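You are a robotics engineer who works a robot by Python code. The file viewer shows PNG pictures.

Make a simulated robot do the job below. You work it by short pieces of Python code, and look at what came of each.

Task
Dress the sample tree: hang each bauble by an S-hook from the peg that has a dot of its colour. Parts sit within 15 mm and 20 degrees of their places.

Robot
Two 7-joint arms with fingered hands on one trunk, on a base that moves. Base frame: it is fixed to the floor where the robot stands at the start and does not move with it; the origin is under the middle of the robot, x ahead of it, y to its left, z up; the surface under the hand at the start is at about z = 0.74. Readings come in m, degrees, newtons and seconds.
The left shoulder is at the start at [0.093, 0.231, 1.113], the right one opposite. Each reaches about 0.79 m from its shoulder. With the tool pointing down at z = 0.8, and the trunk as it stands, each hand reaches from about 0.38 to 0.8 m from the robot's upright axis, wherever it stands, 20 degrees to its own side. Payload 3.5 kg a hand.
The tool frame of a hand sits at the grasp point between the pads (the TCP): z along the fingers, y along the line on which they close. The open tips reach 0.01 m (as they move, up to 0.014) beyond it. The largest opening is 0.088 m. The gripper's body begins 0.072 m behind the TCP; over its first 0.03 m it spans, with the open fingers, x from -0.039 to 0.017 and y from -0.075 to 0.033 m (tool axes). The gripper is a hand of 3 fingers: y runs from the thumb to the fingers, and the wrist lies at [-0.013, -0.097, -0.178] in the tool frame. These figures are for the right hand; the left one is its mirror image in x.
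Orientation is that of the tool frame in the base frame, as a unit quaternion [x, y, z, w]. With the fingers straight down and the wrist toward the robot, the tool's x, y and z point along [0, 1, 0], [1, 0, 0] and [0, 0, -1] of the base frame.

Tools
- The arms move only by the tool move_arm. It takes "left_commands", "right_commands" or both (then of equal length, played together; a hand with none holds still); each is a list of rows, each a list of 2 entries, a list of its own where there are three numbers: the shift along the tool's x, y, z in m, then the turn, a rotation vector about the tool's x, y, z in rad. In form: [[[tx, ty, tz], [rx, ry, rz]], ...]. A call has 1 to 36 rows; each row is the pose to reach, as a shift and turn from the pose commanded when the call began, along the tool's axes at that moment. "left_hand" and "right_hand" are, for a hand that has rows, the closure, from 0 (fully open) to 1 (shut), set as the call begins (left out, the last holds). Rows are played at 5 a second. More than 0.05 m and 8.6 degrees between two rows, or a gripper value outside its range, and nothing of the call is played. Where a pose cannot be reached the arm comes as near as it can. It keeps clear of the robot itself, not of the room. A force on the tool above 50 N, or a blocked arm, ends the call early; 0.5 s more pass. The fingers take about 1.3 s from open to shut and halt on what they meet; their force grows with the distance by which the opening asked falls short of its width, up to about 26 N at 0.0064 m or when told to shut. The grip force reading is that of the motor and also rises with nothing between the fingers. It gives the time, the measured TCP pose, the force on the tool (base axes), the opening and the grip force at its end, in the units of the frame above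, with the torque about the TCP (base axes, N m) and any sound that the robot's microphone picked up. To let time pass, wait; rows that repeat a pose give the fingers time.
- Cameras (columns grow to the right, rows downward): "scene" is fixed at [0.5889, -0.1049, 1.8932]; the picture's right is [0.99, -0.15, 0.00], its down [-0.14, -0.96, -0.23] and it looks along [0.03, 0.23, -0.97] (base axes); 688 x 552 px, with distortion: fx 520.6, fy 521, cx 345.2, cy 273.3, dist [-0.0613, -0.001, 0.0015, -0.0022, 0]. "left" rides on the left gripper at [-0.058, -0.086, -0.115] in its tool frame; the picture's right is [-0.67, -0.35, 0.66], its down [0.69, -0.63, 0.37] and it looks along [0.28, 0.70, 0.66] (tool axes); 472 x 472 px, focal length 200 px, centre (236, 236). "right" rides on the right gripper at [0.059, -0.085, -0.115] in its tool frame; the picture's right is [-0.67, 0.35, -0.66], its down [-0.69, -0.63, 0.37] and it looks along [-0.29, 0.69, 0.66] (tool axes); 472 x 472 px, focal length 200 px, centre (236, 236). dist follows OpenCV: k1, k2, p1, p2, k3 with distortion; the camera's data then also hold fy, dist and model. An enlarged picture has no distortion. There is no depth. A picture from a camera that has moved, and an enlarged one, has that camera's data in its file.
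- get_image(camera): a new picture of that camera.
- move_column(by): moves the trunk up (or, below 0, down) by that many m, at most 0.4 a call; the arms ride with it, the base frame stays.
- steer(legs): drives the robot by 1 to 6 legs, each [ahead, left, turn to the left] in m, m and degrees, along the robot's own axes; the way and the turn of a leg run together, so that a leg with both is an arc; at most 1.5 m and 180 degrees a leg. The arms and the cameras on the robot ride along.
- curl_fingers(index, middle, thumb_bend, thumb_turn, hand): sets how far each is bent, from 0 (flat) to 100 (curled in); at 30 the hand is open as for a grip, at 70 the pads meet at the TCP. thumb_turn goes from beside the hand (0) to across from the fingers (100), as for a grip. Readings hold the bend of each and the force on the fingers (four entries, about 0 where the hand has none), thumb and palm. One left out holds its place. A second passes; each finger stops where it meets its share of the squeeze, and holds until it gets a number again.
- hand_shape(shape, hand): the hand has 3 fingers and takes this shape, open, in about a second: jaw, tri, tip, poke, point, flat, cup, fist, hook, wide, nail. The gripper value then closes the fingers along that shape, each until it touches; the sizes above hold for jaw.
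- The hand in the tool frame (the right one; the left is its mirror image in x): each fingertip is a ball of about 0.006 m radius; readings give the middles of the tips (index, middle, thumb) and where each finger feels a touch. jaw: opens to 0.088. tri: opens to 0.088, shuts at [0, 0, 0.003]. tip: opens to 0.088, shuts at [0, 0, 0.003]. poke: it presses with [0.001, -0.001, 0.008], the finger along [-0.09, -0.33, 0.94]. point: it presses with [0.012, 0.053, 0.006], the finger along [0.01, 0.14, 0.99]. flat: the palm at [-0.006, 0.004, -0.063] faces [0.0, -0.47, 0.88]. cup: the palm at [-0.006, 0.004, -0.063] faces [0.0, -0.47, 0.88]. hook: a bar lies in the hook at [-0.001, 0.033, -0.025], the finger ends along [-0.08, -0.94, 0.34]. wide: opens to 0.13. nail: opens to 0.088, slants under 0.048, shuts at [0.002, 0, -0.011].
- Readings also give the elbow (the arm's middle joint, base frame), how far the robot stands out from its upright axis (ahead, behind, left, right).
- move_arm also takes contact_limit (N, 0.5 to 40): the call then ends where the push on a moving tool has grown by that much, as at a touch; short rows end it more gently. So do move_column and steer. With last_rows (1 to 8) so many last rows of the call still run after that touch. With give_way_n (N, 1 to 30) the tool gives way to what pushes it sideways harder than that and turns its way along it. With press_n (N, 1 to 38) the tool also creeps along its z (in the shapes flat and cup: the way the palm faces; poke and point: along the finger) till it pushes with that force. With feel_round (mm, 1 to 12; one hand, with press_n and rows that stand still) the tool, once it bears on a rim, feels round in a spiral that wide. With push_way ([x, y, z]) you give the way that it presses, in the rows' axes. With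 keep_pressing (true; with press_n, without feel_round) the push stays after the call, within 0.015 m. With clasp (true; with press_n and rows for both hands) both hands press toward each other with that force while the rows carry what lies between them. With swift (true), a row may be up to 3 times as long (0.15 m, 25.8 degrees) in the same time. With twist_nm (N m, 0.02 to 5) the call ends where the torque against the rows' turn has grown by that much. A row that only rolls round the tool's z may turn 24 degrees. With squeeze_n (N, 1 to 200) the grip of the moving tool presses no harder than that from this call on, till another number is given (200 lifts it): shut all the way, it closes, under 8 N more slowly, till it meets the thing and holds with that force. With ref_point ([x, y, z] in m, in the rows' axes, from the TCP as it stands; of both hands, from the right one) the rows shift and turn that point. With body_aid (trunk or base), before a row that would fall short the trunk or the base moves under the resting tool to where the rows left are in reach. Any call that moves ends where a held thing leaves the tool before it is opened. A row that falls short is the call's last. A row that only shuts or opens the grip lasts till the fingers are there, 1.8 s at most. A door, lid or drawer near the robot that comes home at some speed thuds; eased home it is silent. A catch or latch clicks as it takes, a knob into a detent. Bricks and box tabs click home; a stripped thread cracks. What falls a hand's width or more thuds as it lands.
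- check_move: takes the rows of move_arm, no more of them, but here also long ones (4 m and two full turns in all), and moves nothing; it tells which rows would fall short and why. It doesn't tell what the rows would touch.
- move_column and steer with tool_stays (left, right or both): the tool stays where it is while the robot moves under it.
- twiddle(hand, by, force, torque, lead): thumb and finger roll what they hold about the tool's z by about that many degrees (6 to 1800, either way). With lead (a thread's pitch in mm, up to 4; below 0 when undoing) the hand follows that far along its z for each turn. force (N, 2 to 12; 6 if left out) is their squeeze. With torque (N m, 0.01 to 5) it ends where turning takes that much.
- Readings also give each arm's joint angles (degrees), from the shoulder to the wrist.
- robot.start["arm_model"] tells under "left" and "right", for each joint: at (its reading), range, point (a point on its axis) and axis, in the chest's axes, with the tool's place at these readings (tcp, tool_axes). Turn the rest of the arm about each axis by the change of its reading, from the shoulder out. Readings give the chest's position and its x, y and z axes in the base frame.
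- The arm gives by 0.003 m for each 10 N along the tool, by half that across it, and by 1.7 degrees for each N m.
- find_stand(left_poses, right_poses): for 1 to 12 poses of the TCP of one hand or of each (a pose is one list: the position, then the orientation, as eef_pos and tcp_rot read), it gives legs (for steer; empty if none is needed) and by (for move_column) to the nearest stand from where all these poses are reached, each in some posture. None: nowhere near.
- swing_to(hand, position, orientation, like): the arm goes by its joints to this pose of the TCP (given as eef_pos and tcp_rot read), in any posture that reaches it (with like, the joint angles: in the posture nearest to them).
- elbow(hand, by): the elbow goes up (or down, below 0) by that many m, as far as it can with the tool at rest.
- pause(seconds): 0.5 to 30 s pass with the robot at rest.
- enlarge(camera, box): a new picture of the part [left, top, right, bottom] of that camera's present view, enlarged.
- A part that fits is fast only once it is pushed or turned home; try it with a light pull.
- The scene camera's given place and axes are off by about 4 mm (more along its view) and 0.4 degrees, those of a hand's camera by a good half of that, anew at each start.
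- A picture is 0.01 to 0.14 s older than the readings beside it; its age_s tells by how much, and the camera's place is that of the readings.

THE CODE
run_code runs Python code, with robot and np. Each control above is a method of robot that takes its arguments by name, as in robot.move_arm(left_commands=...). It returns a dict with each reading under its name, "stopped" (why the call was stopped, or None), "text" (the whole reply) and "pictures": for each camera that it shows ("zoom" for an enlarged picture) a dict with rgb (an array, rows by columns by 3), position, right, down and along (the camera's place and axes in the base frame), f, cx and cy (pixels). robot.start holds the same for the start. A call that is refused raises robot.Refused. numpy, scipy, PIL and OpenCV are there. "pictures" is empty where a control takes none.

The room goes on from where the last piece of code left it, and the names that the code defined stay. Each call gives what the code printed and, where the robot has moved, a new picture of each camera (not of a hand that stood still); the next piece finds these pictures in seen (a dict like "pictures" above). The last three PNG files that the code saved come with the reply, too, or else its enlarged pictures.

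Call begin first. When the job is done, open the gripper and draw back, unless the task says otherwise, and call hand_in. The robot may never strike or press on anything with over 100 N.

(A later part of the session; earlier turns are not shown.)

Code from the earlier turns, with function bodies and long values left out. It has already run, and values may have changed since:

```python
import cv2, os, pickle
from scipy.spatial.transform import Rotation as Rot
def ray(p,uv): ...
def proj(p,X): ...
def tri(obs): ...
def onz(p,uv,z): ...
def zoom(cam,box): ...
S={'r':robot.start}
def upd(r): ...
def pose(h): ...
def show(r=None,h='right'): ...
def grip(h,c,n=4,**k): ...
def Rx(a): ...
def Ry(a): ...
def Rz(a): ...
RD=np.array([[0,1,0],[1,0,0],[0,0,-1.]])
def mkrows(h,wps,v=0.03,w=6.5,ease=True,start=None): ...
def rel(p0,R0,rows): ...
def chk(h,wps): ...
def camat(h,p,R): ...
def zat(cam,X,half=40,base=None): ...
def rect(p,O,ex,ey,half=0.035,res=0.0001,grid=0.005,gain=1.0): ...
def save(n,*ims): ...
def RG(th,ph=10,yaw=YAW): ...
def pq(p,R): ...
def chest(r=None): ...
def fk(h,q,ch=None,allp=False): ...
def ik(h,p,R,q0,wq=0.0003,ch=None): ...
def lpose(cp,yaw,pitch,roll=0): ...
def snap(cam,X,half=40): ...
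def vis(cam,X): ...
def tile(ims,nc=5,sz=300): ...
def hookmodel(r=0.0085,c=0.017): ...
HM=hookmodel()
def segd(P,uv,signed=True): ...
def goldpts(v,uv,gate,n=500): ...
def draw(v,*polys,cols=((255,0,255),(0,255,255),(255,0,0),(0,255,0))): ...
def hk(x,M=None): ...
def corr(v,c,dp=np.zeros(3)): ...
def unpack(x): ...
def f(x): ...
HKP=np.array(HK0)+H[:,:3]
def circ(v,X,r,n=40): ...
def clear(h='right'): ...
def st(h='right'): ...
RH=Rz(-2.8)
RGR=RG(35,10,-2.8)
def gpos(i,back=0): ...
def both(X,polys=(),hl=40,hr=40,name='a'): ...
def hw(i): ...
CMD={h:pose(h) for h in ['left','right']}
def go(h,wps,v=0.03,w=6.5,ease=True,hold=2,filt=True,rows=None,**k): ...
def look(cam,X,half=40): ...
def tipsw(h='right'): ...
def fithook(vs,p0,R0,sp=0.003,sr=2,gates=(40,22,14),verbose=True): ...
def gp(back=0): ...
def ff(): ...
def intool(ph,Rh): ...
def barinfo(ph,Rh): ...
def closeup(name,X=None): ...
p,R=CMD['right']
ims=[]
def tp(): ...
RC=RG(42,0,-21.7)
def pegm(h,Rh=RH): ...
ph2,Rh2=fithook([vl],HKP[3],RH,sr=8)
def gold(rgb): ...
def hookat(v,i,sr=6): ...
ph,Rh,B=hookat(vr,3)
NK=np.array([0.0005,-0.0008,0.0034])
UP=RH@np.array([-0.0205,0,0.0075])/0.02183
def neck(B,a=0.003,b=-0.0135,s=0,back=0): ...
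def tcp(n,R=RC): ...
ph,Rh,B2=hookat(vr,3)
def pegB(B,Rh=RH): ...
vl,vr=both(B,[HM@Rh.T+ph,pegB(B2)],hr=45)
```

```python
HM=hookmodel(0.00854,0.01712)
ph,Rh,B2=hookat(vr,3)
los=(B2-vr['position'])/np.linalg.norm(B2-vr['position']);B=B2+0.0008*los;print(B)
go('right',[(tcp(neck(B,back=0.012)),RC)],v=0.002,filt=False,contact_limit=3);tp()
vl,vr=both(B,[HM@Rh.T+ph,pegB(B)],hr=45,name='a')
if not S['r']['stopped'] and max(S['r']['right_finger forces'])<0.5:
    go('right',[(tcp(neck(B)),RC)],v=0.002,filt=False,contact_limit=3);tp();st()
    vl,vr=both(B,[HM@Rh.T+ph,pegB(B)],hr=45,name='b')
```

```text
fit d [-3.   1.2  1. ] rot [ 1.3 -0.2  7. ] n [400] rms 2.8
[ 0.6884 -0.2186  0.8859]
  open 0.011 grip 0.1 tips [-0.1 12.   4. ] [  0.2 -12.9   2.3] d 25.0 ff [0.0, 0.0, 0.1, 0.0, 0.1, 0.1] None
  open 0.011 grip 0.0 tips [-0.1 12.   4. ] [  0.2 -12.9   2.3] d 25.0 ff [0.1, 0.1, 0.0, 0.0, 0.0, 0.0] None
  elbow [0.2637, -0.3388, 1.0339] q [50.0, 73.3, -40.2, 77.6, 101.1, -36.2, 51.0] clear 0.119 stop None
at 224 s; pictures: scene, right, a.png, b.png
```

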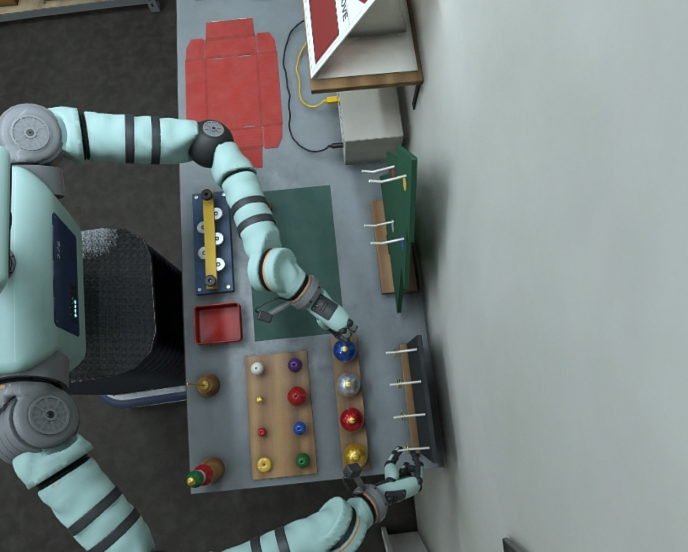

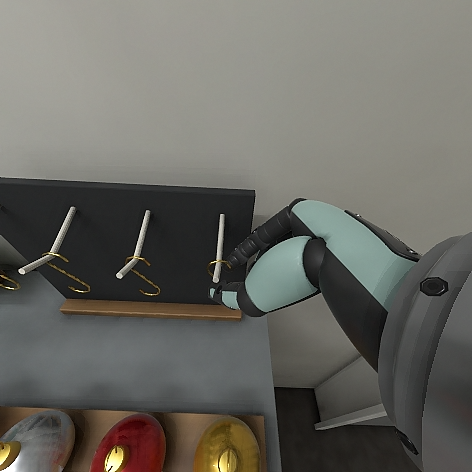

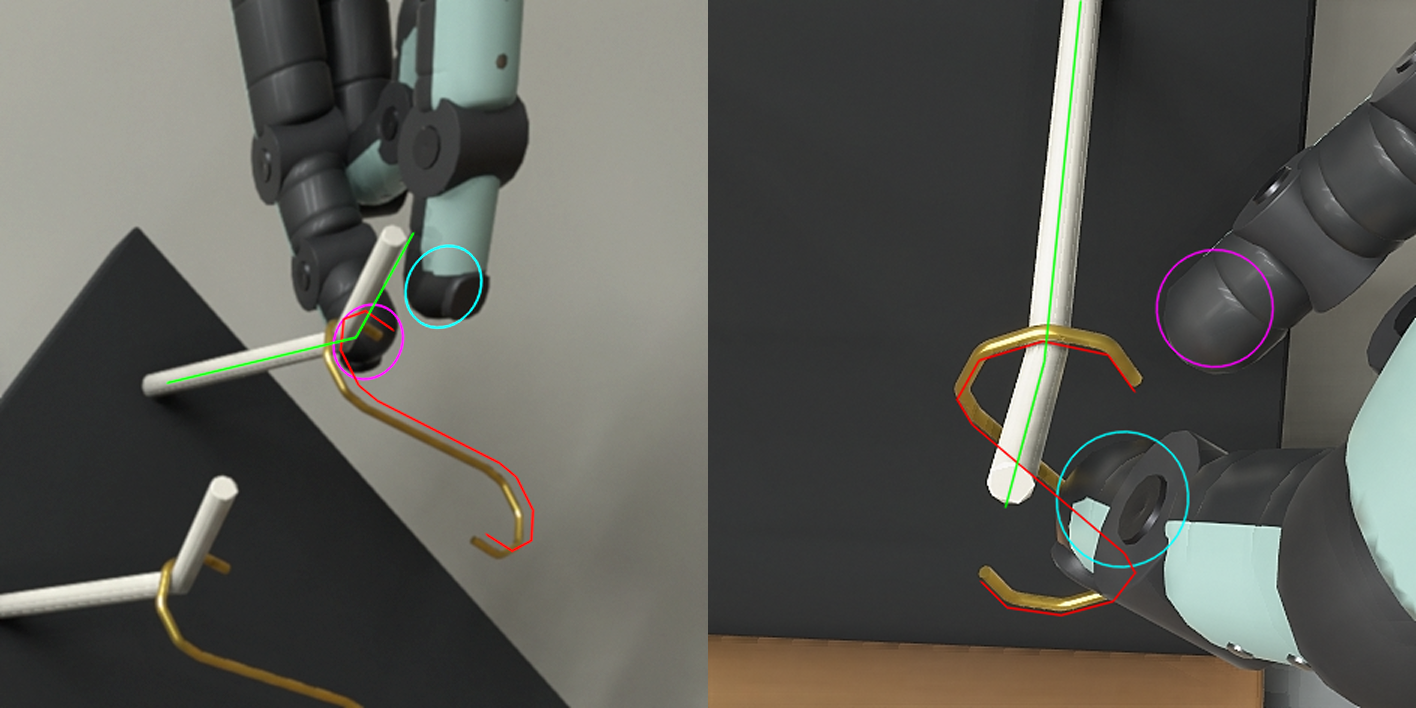

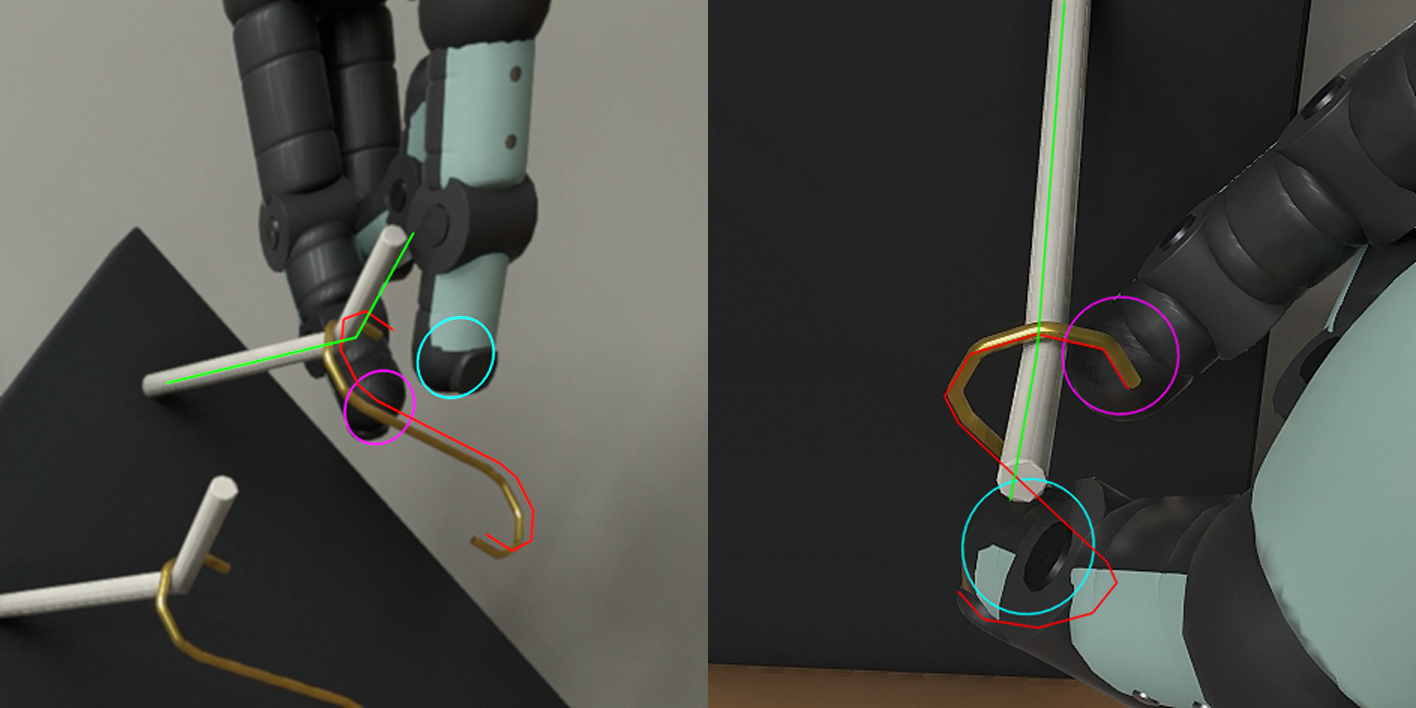

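```python
def shifted(v,du,dv):
    w=dict(v);w['cx']=v['cx']+du;w['cy']=v['cy']+dv;return w
ph,Rh=fithook([shifted(vl,-3.3,0),vr],ph,Rh,sr=3)
Bn=ph+Rh@[0,0,0.02566]-[0,0,0.0029];print((Bn-B)*1000);B=Bn
go('right',[(tcp(neck(B)),RC)],v=0.002,filt=False);tp()
go('right',None,rows=[CMD['right']]*6,filt=False,right_hand=1.0,squeeze_n=1);tp()
vl,vr=both(B,[HM@Rh.T+ph],hr=45,name='b')
def neckin(ph,Rh):
    t=tipsw();n=(t[0]+t[2])/2;print('  neck in hook frame (depth,right,up)',((Rh.T@(n-ph))*[1000,-1000,1000]).round(1),'hook rot',Rot.from_matrix(RH.T@Rh).as_rotvec(degrees=True).round(1))
ph,Rh=fithook([shifted(vl,-3.3,0),vr],ph,Rh,sr=8);neckin(ph,Rh)
```

```text
fit d [ 2.2 -0.6 -1. ] rot [-0.7 -1.2 -0.2] n [400, 400] rms 3.1
[ 1.1722 -0.4137 -0.1762]
  open 0.011 grip 0.0 tips [-0.1 12.   4. ] [  0.2 -12.9   2.3] d 25.0 ff [0.1, 0.0, 0.0, 0.1, 0.1, 0.0] None
  open 0.0002 grip 1.1 tips [1.4 3.1 3.3] [-0.6 -7.1  2.8] d 10.4 ff [0.0, 0.1, 0.0, 0.0, 0.1, 0.0] None
  fit d [-1.9 -0.6  0.2] rot [  0.2   3.5 -32.7] n [400, 400] rms 3.1
  neck in hook frame (depth,right,up) [0.8 2.3 9.3] hook rot [  0.5   2.  -25.9]
at 227 s; pictures: scene, right, b.png
```

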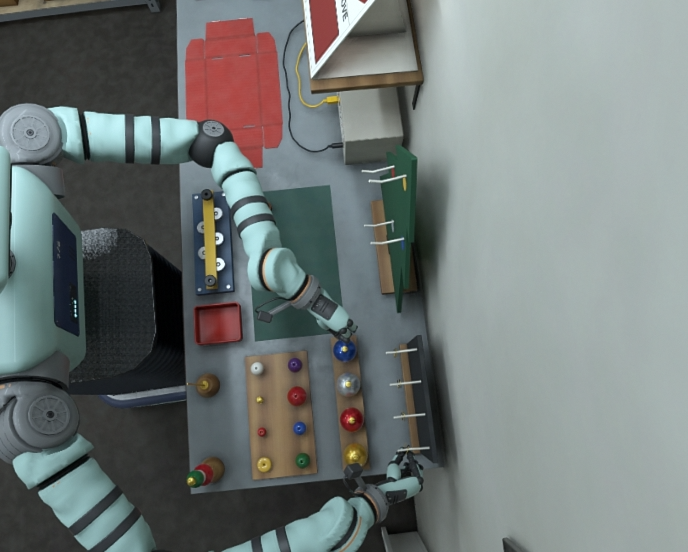

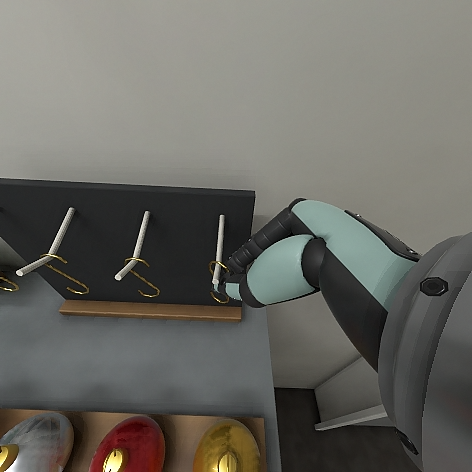

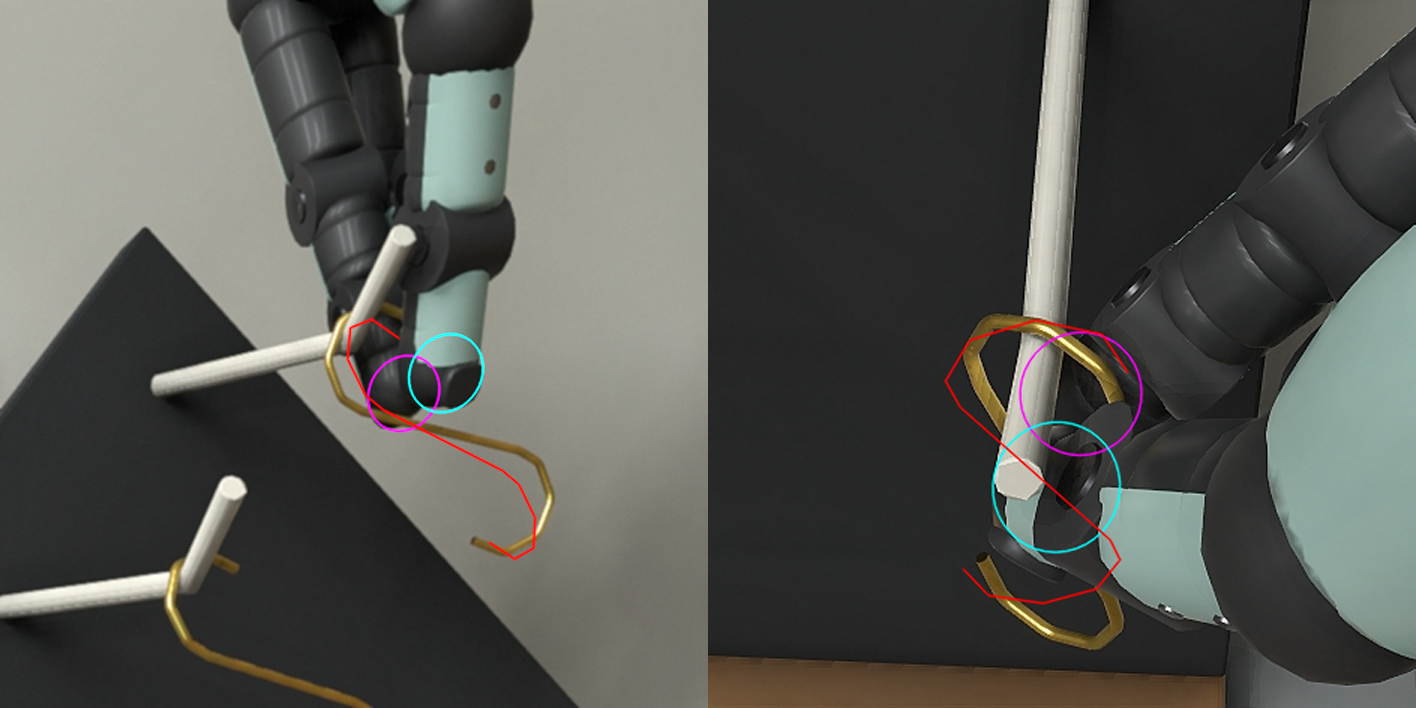

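```python
def track(ph,Rh,d,name):
    vl=look('left',ph+d+[0,0,0.008],40);vr=look('right',ph+d+[0,0,0.012],45)
    ph,Rh=fithook([shifted(vl,-3.3,0),vr],ph+d,Rh,sp=0.004,sr=12,gates=(45,30,20,14));neckin(ph,Rh)
    ims=[cv2.resize(draw(v,HM@Rh.T+ph),None,fx=1.3,fy=1.3,interpolation=cv2.INTER_CUBIC) for v in (shifted(vl,-3.3,0),vr)]
    ims[0]=np.clip(ims[0]*1.3,0,255).astype(np.uint8);save(name,*ims)
    A=ph+Rh@[0,0,0.02566];print('  apex along peg',round((A-B)@UP*1000,1))
    return ph,Rh
s0=0
for s_,nm in [(0.006,'a'),(0.012,'b'),(0.017,'c')]:
    go('right',[(tcp(neck(B,s=s_,b=-0.013)),RC)],v=0.0012,filt=False);tp()
    ph,Rh=track(ph,Rh,UP*(s_-s0),nm);s0=s_
    if max(S['r']['right_finger forces'])>0.6: break
```

```text
open 0.0002 grip 0.9 tips [1.4 3.1 3.3] [-1.5 -5.8  2.6] d 9.4 ff [0.0, 0.0, 0.0, 0.0, 0.0, 0.1] None
  fit d [ 0.9 -0.4 -0. ] rot [ -4.8   6.7 -18.5] n [400, 400] rms 2.6
  neck in hook frame (depth,right,up) [1.  3.5 9.3] hook rot [ -5.8   7.2 -44.4]
  apex along peg 3.7
  open 0.0002 grip 1.1 tips [1.4 3.1 3.3] [-1.5 -5.8  2.6] d 9.4 ff [0.0, 0.1, 0.0, 0.0, 0.1, 0.1] None
  fit d [ 1.4  3.2 -0.2] rot [  5.6   5.7 -17.1] n [400, 400] rms 2.4
  neck in hook frame (depth,right,up) [2.4 5.9 9.7] hook rot [ -2.   16.1 -60.8]
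  apex along peg 6.0
  open 0.0002 grip 1.2 tips [1.4 3.1 3.3] [-1.5 -5.8  2.6] d 9.4 ff [0.0, 0.0, 0.0, 0.0, 0.0, 0.0] None
  fit d [-0.4  0.7  0.7] rot [-0.5  6.7 -4.6] n [400, 400] rms 2.5
  neck in hook frame (depth,right,up) [3.4 6.3 8.9] hook rot [ -5.7  22.  -65.5]
  apex along peg 8.9
at 233 s; pictures: scene, right, a.png, b.png, c.png
```

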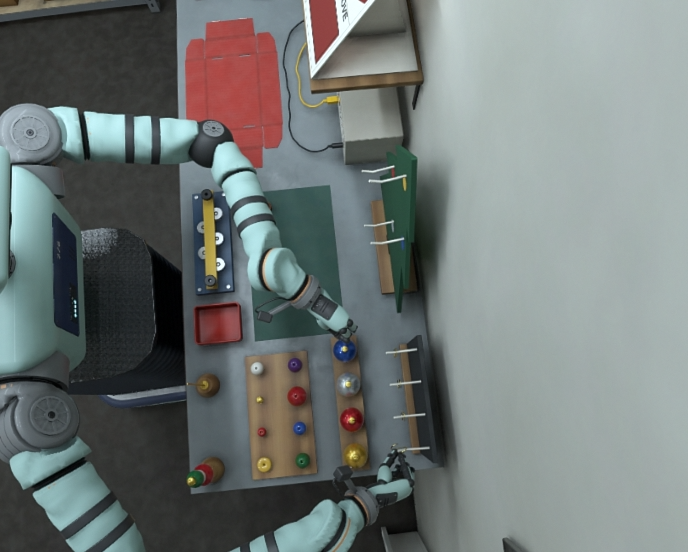

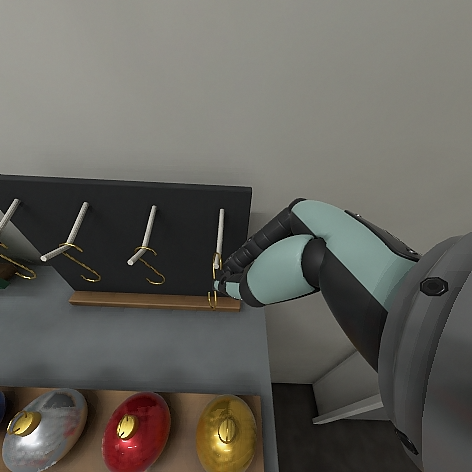

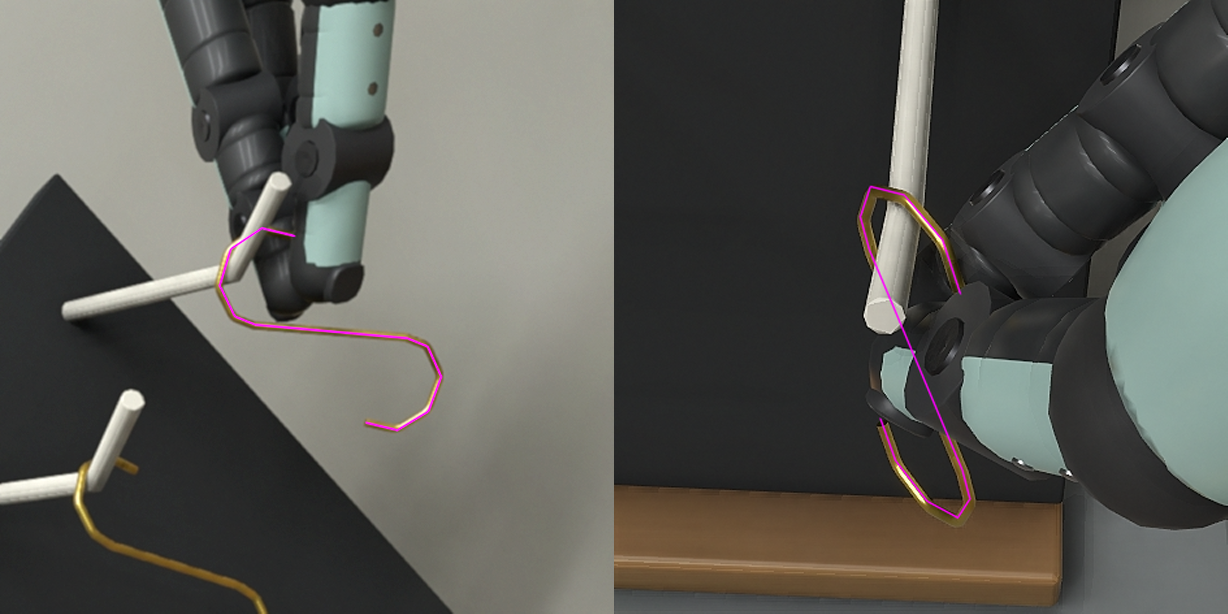

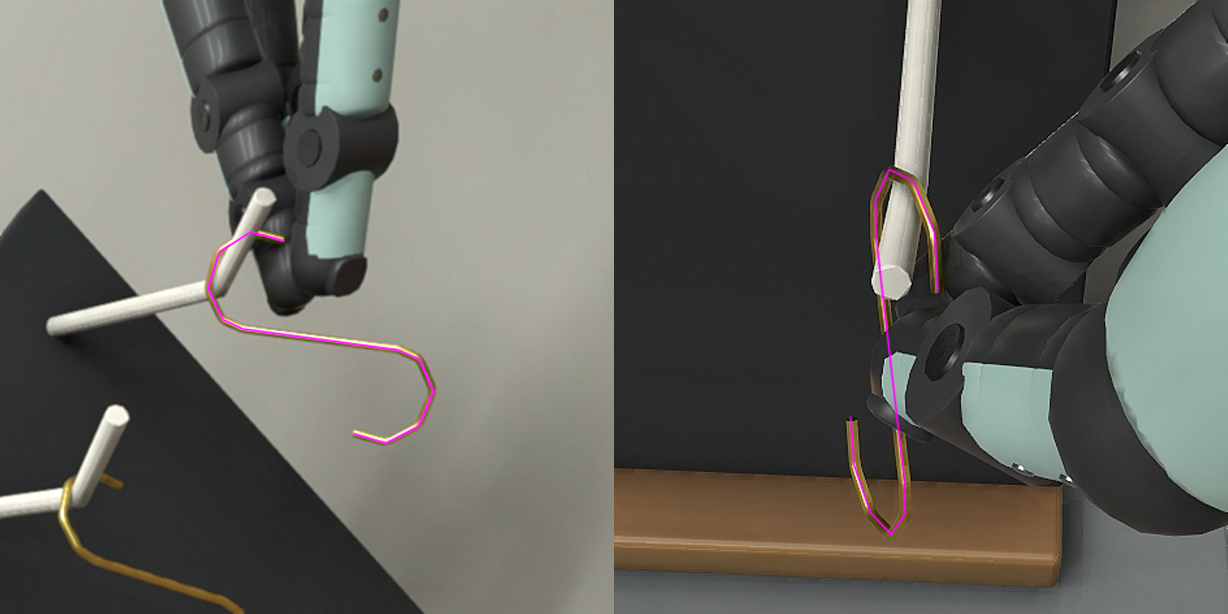

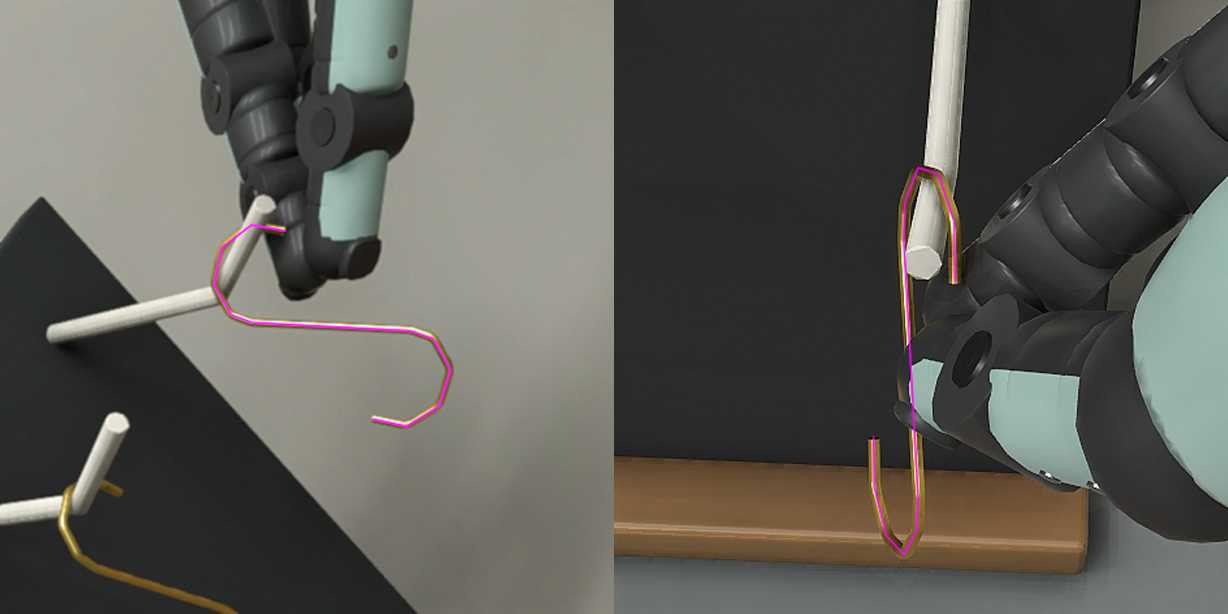

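```python
for s_,nm in [(0.008,'a'),(-0.002,'b')]:
    go('right',[(tcp(neck(B,s=s_,b=-0.013)),RC)],v=0.0012,filt=False);tp()
    ph,Rh=track(ph,Rh,UP*(s_-s0)*0.4,nm);s0=s_
```

```text
open 0.0002 grip 1.4 tips [0.1 2.2 2.7] [ 0.7 -4.8  2. ] d 7.1 ff [0.0, 0.1, 0.0, 0.0, 0.0, 0.0] None
  fit d [ 1.4 -2.4 -1.2] rot [-2.5 -1.1  7. ] n [400, 400] rms 3.6
  neck in hook frame (depth,right,up) [3.1 2.7 9.6] hook rot [ -8.3  18.8 -59.1]
  apex along peg 3.8
  open 0.0002 grip 0.8 tips [0.1 2.2 2.7] [ 0.7 -4.8  2. ] d 7.1 ff [0.0, 0.0, 0.0, 0.1, 0.1, 0.0] None
  fit d [ 3.9  0.7 -1.5] rot [  8.8 -12.2  30.4] n [400, 400] rms 5.3
  neck in hook frame (depth,right,up) [4.7 2.9 9.5] hook rot [  1.4   9.8 -27.8]
  apex along peg 0.4
at 239 s; pictures: scene, right, a.png, b.png
```

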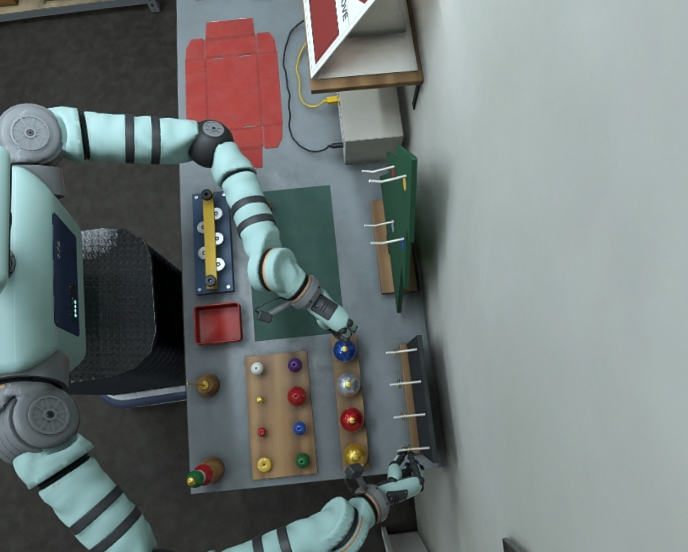

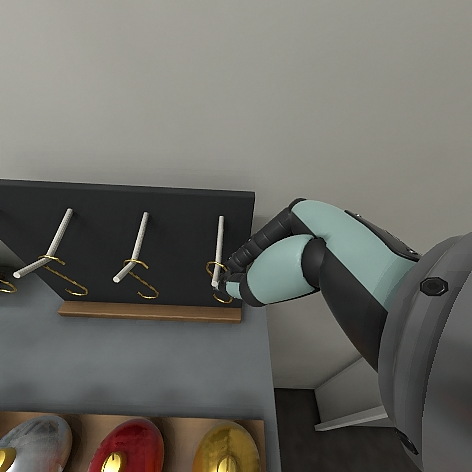

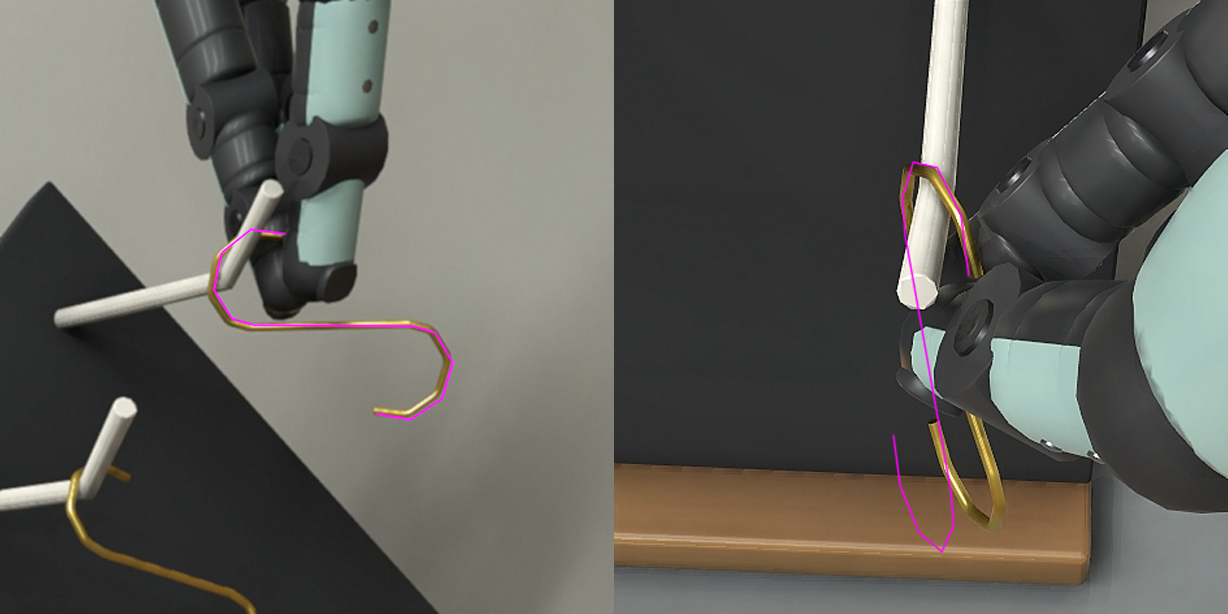

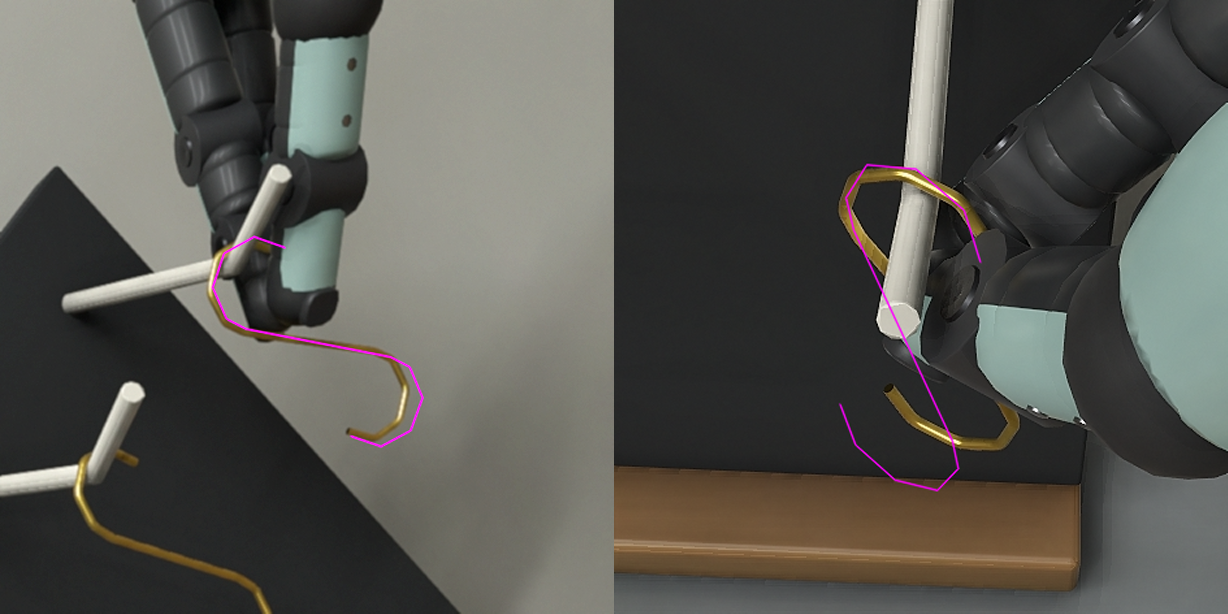

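```python
go('right',[(tcp(neck(B,s=0,b=-0.0135)),RC)],v=0.0012,filt=False)
go('right',None,rows=[CMD['right']]*4,filt=False,right_hand=0.86);tp()
go('right',[(tcp(neck(B,back=0.045)),RC)],v=0.004,filt=False);tp()
for c in [0.98,0.985,0.99,0.995]:
    go('right',None,rows=[CMD['right']]*4,filt=False,right_hand=0.9)
    go('right',None,rows=[CMD['right']]*4,filt=False,right_hand=c);print(c,end='');tp()
    upd(robot.pause(seconds=2));tp()
go('right',None,rows=[CMD['right']]*4,filt=False,right_hand=0.9)
for i_,t_ in [(66,66),(69,69),(70,70),(71,70),(71,71),(65,65)]:
    upd(robot.curl_fingers(index=i_,thumb_bend=t_,hand='right'));print(i_,t_,S['r']['right_bend'],S['r']['right_shape'],S['r']['right_fingertips'][1],end='');tp()
```

```text
open 0.0138 grip 0.2 tips [ 0.1 11.2  3.1] [  0.1 -12.3   1.6] d 23.5 ff [0.1, 0.0, 0.0, 0.0, 0.0, 0.0] None
  open 0.0138 grip 0.1 tips [ 0.1 11.2  3.1] [  0.1 -12.3   1.6] d 23.5 ff [0.0, 0.0, 0.1, 0.1, 0.1, 0.0] None
0.98  open 0.0084 grip 1.3 tips [1.5 8.9 2.6] [ -0.4 -10.2   1.4] d 19.2 ff [0.0, 0.0, 0.1, 0.0, 0.0, 0.0] None
  open 0.0084 grip 0.7 tips [1.5 8.9 2.6] [ -0.4 -10.2   1.4] d 19.2 ff [0.0, 0.0, 0.0, 0.0, 0.0, 0.1] None
0.985  open 0.0 grip 0.6 tips [0.2 3.7 4.9] [-0.2 -5.8  3.1] d 9.7 ff [0.1, 0.0, 0.0, 0.0, 0.0, 0.0] None
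  open 0.0 grip 1.2 tips [0.2 3.7 4.9] [-0.2 -5.8  3.1] d 9.7 ff [0.1, 0.0, 0.1, 0.0, 0.0, 0.1] None
0.99  open 0.0 grip 0.8 tips [0.8 4.8 3.7] [ 0.2 -5.6  2.4] d 10.5 ff [0.0, 0.0, 0.0, 0.0, 0.1, 0.1] None
  open 0.0 grip 1.1 tips [0.8 4.8 3.7] [ 0.2 -5.6  2.4] d 10.5 ff [0.0, 0.0, 0.0, 0.1, 0.1, 0.1] None
0.995  open 0.0 grip 1.1 tips [0.6 3.9 4.1] [-0.1 -5.5  3.4] d 9.5 ff [0.0, 0.0, 0.1, 0.1, 0.0, 0.0] None
  open 0.0 grip 1.2 tips [0.6 3.9 4.1] [-0.1 -5.5  3.4] d 9.5 ff [0.0, 0.0, 0.0, 0.0, 0.1, 0.0] None
66 66 [65.0, 93.0, 66.0, 100.0] fingers [-0.0072, -0.0039, -0.0402]  open 0.0068 grip 0.2 tips [ 1.3 11.6  2.5] [ -0.3 -11.2   3.5] d 22.9 ff [0.1, 0.0, 0.0, 0.1, 0.0, 0.0] None
69 69 [67.0, 93.0, 66.0, 100.0] fingers [-0.0072, -0.0039, -0.0402]  open 0.0053 grip 0.1 tips [0.9 8.5 3.5] [ -0.3 -11.2   3.5] d 19.7 ff [0.0, 0.0, 0.1, 0.0, 0.0, 0.1] None
70 70 [67.0, 93.0, 66.0, 100.0] fingers [-0.0072, -0.0039, -0.0402]  open 0.0052 grip 0.1 tips [0.9 8.5 3.5] [ -0.3 -11.2   3.5] d 19.7 ff [0.0, 0.0, 0.0, 0.1, 0.0, 0.1] None
71 70 [70.0, 93.0, 66.0, 100.0] fingers [-0.0072, -0.0039, -0.0402]  open 0.0031 grip 0.0 tips [3.1 6.6 1.8] [ -0.3 -11.2   3.5] d 18.2 ff [0.1, 0.1, 0.0, 0.0, 0.0, 0.0] None
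71 71 [71.0, 93.0, 66.0, 100.0] fingers [-0.0072, -0.0039, -0.0402]  open 0.0013 grip 0.1 tips [3.1 3.8 2.7] [ -0.3 -11.2   3.5] d 15.4 ff [0.0, 0.0, 0.0, 0.1, 0.0, 0.1] None
65 65 [70.0, 93.0, 65.0, 100.0] fingers [-0.0072, -0.0039, -0.0402]  open 0.0036 grip 0.1 tips [2.6 5.5 2.4] [  0.3 -11.    2.6] d 16.7 ff [0.0, 0.0, 0.0, 0.0, 0.0, 0.0] None
at 281 s; pictures: scene, right
```

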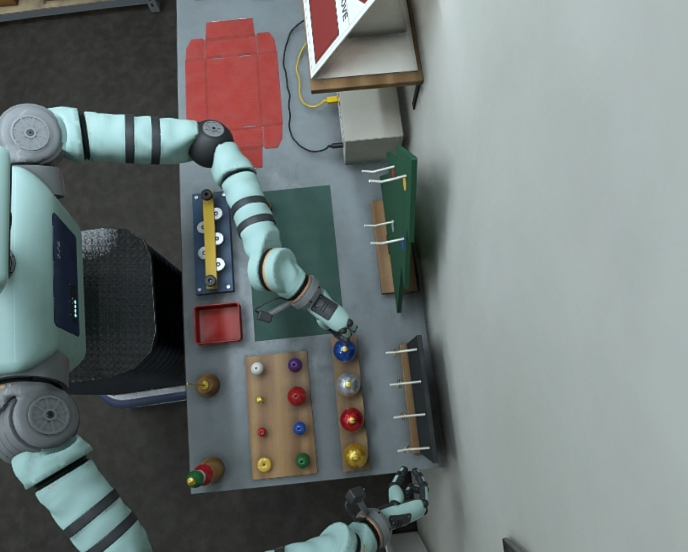

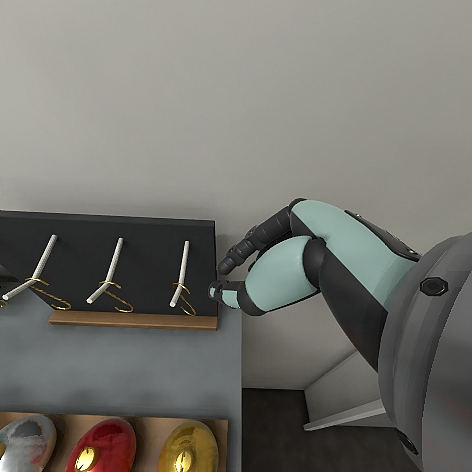

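```python
go('right',None,rows=[CMD['right']]*2,filt=False,squeeze_n=10)
for i_,t_ in [(65,65),(70,70),(65,65),(70.5,70.5),(65,65),(71,71)]:
    upd(robot.curl_fingers(index=i_,thumb_bend=t_,hand='right'));print(i_,t_,S['r']['right_bend'],end='');tp()
    if i_>69: upd(robot.pause(seconds=2));tp()
upd(robot.hand_shape(shape='tip',hand='right'))
for c in [0.97,0.975,0.98,0.983]:
    go('right',None,rows=[CMD['right']]*4,filt=False,right_hand=0.88)
    go('right',None,rows=[CMD['right']]*4,filt=False,right_hand=c);print(c,end='');tp()
    upd(robot.pause(seconds=2));tp()
```

```text
65 65 [65.0, 93.0, 65.0, 100.0]  open 0.0092 grip 0.0 tips [ 4.2 10.8  4.2] [  0.3 -11.    2.6] d 22.2 ff [0.0, 0.0, 0.1, 0.0, 0.1, 0.0] None
70 70 [69.0, 93.0, 70.0, 100.0]  open 0.0004 grip 0.0 tips [4.9 5.7 4. ] [ 0.2 -6.9  3.2] d 13.5 ff [0.0, 0.1, 0.0, 0.1, 0.0, 0.0] None
  open 0.0004 grip 0.1 tips [4.9 5.7 4. ] [ 0.2 -6.9  3.2] d 13.5 ff [0.0, 0.0, 0.1, 0.0, 0.1, 0.0] None
65 65 [65.0, 93.0, 65.0, 100.0]  open 0.0093 grip 0.0 tips [ 5.3 12.   2.2] [  0.5 -12.8   3.7] d 25.3 ff [0.0, 0.0, 0.0, 0.0, 0.0, 0.0] None
70.5 70.5 [70.0, 93.0, 70.0, 100.0]  open 0.0003 grip 0.0 tips [4.5 6.  3.8] [ 0.2 -6.9  2.5] d 13.7 ff [0.1, 0.0, 0.0, 0.0, 0.0, 0.1] None
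  open 0.0003 grip 0.0 tips [4.5 6.  3.8] [ 0.2 -6.9  2.5] d 13.7 ff [0.1, 0.0, 0.0, 0.1, 0.0, 0.0] None
65 65 [66.0, 93.0, 66.0, 100.0]  open 0.008 grip 0.1 tips [ 4.8 11.   2.7] [  0.3 -12.3   2.7] d 23.7 ff [0.0, 0.0, 0.0, 0.0, 0.0, 0.0] None
71 71 [71.0, 93.0, 71.0, 100.0]  open 0.0 grip 0.0 tips [4.3 4.7 3. ] [-0.4 -5.2  1.8] d 11.0 ff [0.0, 0.1, 0.0, 0.0, 0.0, 0.0] None
  open 0.0 grip 0.1 tips [4.3 4.7 3. ] [-0.4 -5.2  1.8] d 11.0 ff [0.0, 0.0, 0.0, 0.1, 0.0, 0.0] None
0.97  open 0.004 grip 0.1 tips [1.2 7.  2.3] [ 0.3 -7.3  2.3] d 14.3 ff [0.0, 0.0, 0.1, 0.0, 0.0, 0.0] None
  open 0.004 grip 0.1 tips [1.2 7.  2.3] [ 0.3 -7.3  2.3] d 14.3 ff [0.0, 0.0, 0.1, 0.0, 0.0, 0.1] None
0.975  open 0.0008 grip 0.0 tips [1.9 7.3 4. ] [-0.3 -8.1  2.5] d 15.6 ff [0.0, 0.0, 0.0, 0.0, 0.0, 0.0] None
  open 0.0008 grip 0.2 tips [1.9 7.3 4. ] [-0.3 -8.1  2.5] d 15.6 ff [0.1, 0.1, 0.1, 0.1, 0.0, 0.0] None
0.98  open 0.0045 grip 10.0 tips [2.3 1.9 1.1] [-0.2 -4.1  0.8] d 6.5 ff [0.0, 0.1, 0.0, 0.0, 0.1, 0.0] None
  open 0.0045 grip 10.1 tips [2.3 1.9 1.1] [-0.2 -4.1  0.8] d 6.5 ff [0.1, 0.1, 0.0, 0.0, 0.0, 0.0] None
0.983  open 0.0002 grip 9.3 tips [1.4 2.2 3.1] [-1.4 -6.6  3.4] d 9.2 ff [0.0, 0.0, 0.0, 0.0, 0.1, 0.0] None
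  open 0.0002 grip 10.1 tips [1.1 1.8 2.9] [-2.5 -5.6  3.5] d 8.3 ff [0.0, 0.1, 0.1, 0.0, 0.1, 0.0] None
at 318 s; pictures: scene, right
```

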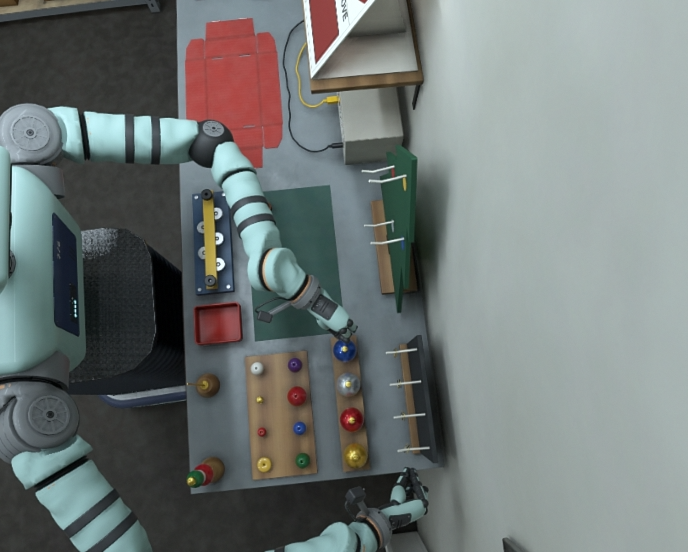

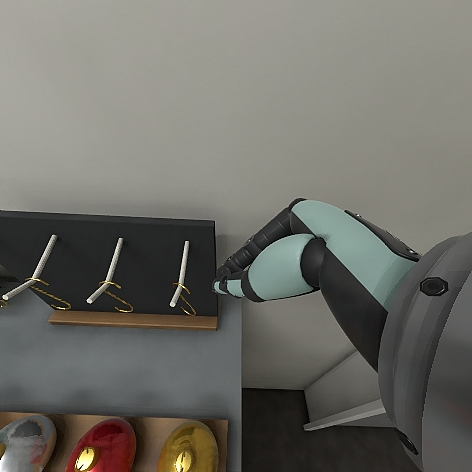

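```python
go('right',None,rows=[CMD['right']]*4,filt=False,right_hand=0.88)
def curl(i=None,t=None,u=None,m=None,h='right'):
    k={a:b for a,b in dict(index=i,thumb_bend=t,thumb_turn=u,middle=m).items() if b is not None}
    return upd(robot.curl_fingers(hand=h,**k))
for u in [96,93]:
  for rep in range(2):
    curl(65,65,u);tp()
    curl(70.7,70.7,u);print(u,S['r']['right_bend'],end='');tp()
p,R=CMD['right'];vl,vr=both(p,[])
```

```text
open 0.0091 grip 0.0 tips [ 3.8 11.   3.7] [  3.4 -13.1   2.5] d 24.1 ff [0.0, 0.1, 0.1, 0.0, 0.1, 0.0] None
96 [70.0, 93.0, 69.0, 99.0]  open 0.0001 grip 0.0 tips [4.5 6.  4.1] [ 4.2 -7.4  2.5] d 13.5 ff [0.0, 0.1, 0.0, 0.0, 0.0, 0.0] None
  open 0.009 grip 0.0 tips [ 4.8 11.   2.6] [  4.1 -12.9   3.2] d 23.9 ff [0.0, 0.0, 0.1, 0.1, 0.0, 0.0] None
96 [70.0, 93.0, 70.0, 99.0]  open 0.0 grip 0.1 tips [4.5 5.7 2.7] [ 4.4 -7.2  3.2] d 12.9 ff [0.0, 0.0, 0.0, 0.0, 0.1, 0.0] None
  open 0.0094 grip 0.0 tips [ 4.8 10.7  2.1] [  7.4 -13.    3.2] d 23.9 ff [0.0, 0.0, 0.0, 0.0, 0.0, 0.0] None
93 [70.0, 93.0, 70.0, 97.0]  open 0.0 grip 0.0 tips [4.6 5.7 2.6] [ 7.5 -7.6  3.1] d 13.6 ff [0.0, 0.0, 0.0, 0.1, 0.0, 0.0] None
  open 0.0093 grip 0.0 tips [ 4.4 10.9  2.7] [  7.2 -13.4   2.9] d 24.5 ff [0.0, 0.0, 0.0, 0.0, 0.0, 0.0] None
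93 [70.0, 93.0, 70.0, 97.0]  open 0.0 grip 0.0 tips [5.9 5.8 2.9] [ 6.8 -8.5  3.1] d 14.3 ff [0.1, 0.1, 0.0, 0.1, 0.0, 0.1] None
at 329 s; pictures: scene, a.png
```

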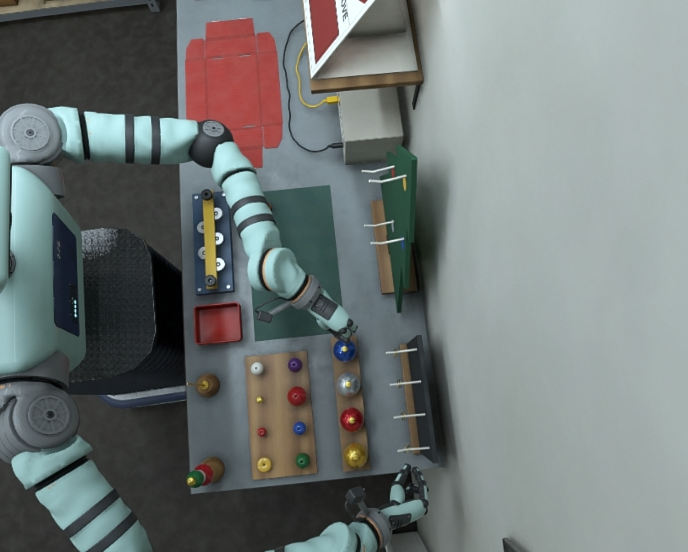

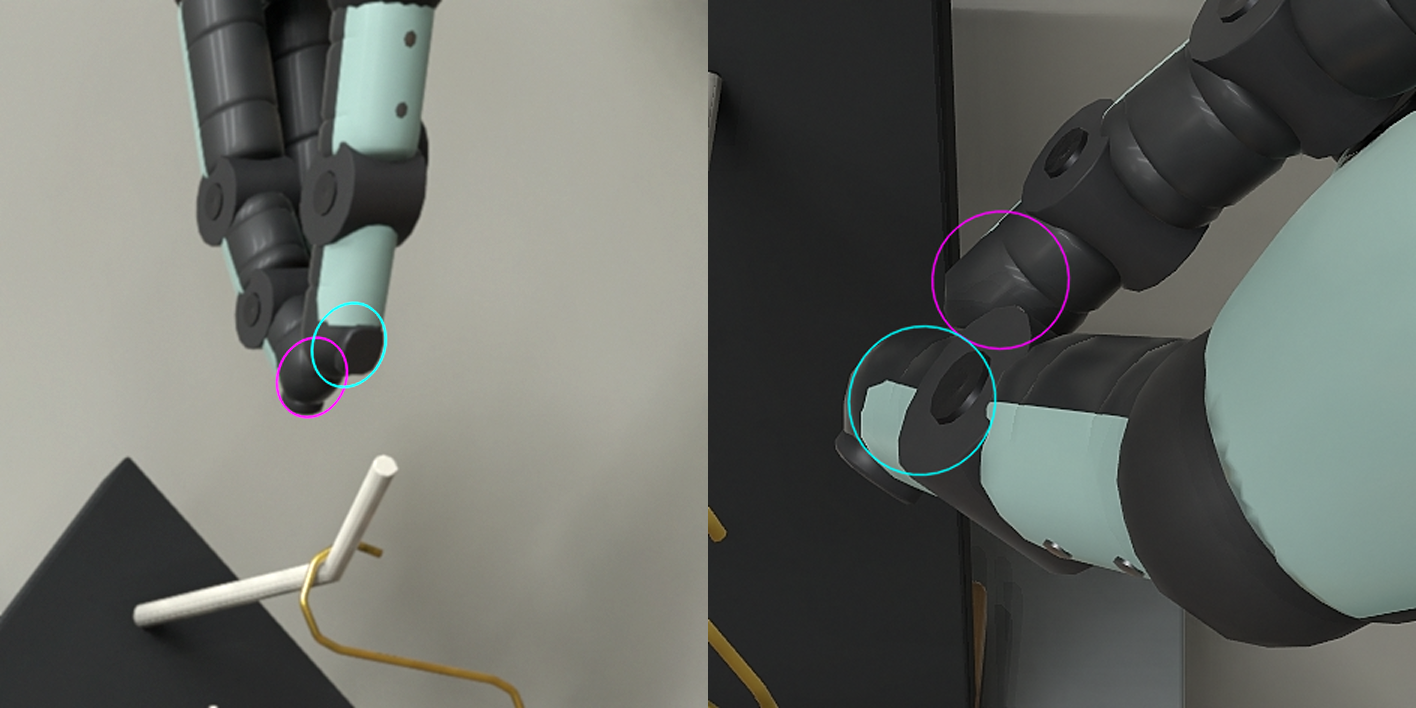

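```python
NK=np.array([0.0045,-0.0007,0.003])
RP=Rz(-2.8)@Ry(-10)@Rx(42)@RD
def tcp(n,R=None): 
    R=RP if R is None else R
    return n-R@NK
def nk(B,a,b,d=0): return B+RH@np.array([d,-a,b])/1000
CAPS=[((4.5,5.2,3),(6,14.5,-10.5),6.0),((6,14.5,-10.5),(6,14.5,-10.5),8.0),((6,14.5,-10.5),(7.5,24,-32),7.0),((7.5,24,-32),(9,32,-78),9.0),
      ((4.5,-6.6,3),(4,-17,-14),6.2),((4,-17,-14),(4,-17,-14),9.0),((4,-17,-14),(2,-25,-44),9.0)]
def pegclear(B,p,R,Rh=RH):
    P=pegB(B,Rh);pts=np.vstack([np.linspace(P[0],P[1],30),np.linspace(P[1],P[2],50)]);T=(pts-p)@R*1000;out=[]
    for a,b,r_ in CAPS:
        a=np.array(a,float);b=np.array(b,float);t=np.clip((T-a)@(b-a)/((b-a)@(b-a)+1e-9),0,1)
        out.append(np.linalg.norm(a+t[:,None]*(b-a)-T,axis=1).min()-r_-2)
    return np.round(out,1)
PATH=[(3.5,-11),(5.5,-7.5),(7.5,-4.5),(8.6,-1),(8.9,2.5),(8.3,6.2),(6.2,10),(3,13),(0,14)]
for a,b in PATH: print(a,b,pegclear(B,tcp(nk(B,a,b)),RP))
curl(64,64,96);tp()
go('right',[(tcp(nk(B,40,30,-4)),RP)],v=0.003,w=2);st()
go('right',[(tcp(nk(B,25,11)),RP)],v=0.003,filt=False)
def fithook2(vs,p0,R0,starts=None,**k):
    best=None
    for rv in starts or [(0,0,0),(12,0,0),(-12,0,0),(0,0,20),(0,0,-20),(-25,0,0)]:
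        R1=Rot.from_rotvec(RH@np.radians(rv)).as_matrix()@R0;top=p0+R0@[0,0,0.02];p1=top-R1@[0,0,0.02]
        p,R=fithook(vs,p1,R1,verbose=False,**k)
        sc=0
        for v in vs:
            uv=proj(v,HM@R.T+p);P=goldpts(v,proj(v,HM@R0.T+p0),110,600)
            if len(P): sc+=np.mean(np.minimum(segd(P,uv,False),15))
        if best is None or sc<best[0]: best=(sc,p,R)
    return best[1],best[2],best[0]
LS=[-3.3,0]
def track(ph,Rh,name,X=None,extra=()):
    X=ph+[0,0,0.008] if X is None else X
    vl=shifted(look('left',X,40),*LS);vr=look('right',X+[0,0,0.004],45)
    ph,Rh,sc=fithook2([vl,vr],ph,Rh,sp=0.004,sr=12,gates=(45,25,14));print('  score',round(sc,1),end='');neckin(ph,Rh)
    t=tipsw()
    ims=[cv2.resize(draw(v,HM@Rh.T+ph,circ(v,t[0],0.006),circ(v,t[2],0.006),*extra,cols=((255,0,255),(0,255,255),(0,255,255),(0,255,0))),None,fx=1.3,fy=1.3,interpolation=cv2.INTER_CUBIC) for v in (vl,vr)]
    ims[0]=np.clip(ims[0]*1.3,0,255).astype(np.uint8);save(name,*ims)
    G['vl'],G['vr']=vl,vr
    return ph,Rh
G={}
ph,Rh=track(B-[0,0,0.0227],Rz(-20),'a',extra=[pegB(B)])
print((ph+Rh@[0,0,0.02566]-[0,0,0.0029]-B)*1000)
```

```text
3.5 -11 [ 2.2  1.7  2.7 16.5  5.3  6.2  6.2]
5.5 -7.5 [ 1.6  3.4  4.4 19.8  3.2  6.8  6.8]
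7.5 -4.5 [ 1.2  5.8  6.8 22.9  2.2  8.3  8.3]
8.6 -1 [ 0.9  7.8  8.8 25.6  1.2  9.4  9.4]
8.9 2.5 [ 1.   9.5 10.5 27.8  0.7 10.2 10.2]
8.3 6.2 [ 1.4 11.  12.  29.7  0.6 10.7 10.7]
6.2 10 [ 2.2 12.  13.  30.7  0.7 10.6 10.6]
3 13 [ 3.2 12.5 13.5 31.   1.5 10.  10. ]
0 14 [ 3.7 12.1 13.1 30.1  2.   8.8  8.8]
  open 0.0108 grip 0.1 tips [ 4.5 12.6  2.5] [  4.1 -14.    4. ] d 26.6 ff [0.0, 0.0, 0.0, 0.0, 0.1, 0.0] None
  elbow [0.2763, -0.3207, 1.0128] q [48.8, 66.1, -20.5, 58.5, 131.6, -60.4, 7.0] clear 0.096 stop None
  score 4.5  neck in hook frame (depth,right,up) [ 9.7 24.2 31.5] hook rot [ -3.    0.7 -24.9]
[1.32   0.7233 0.7103]
at 338 s; pictures: scene, right, a.png
```

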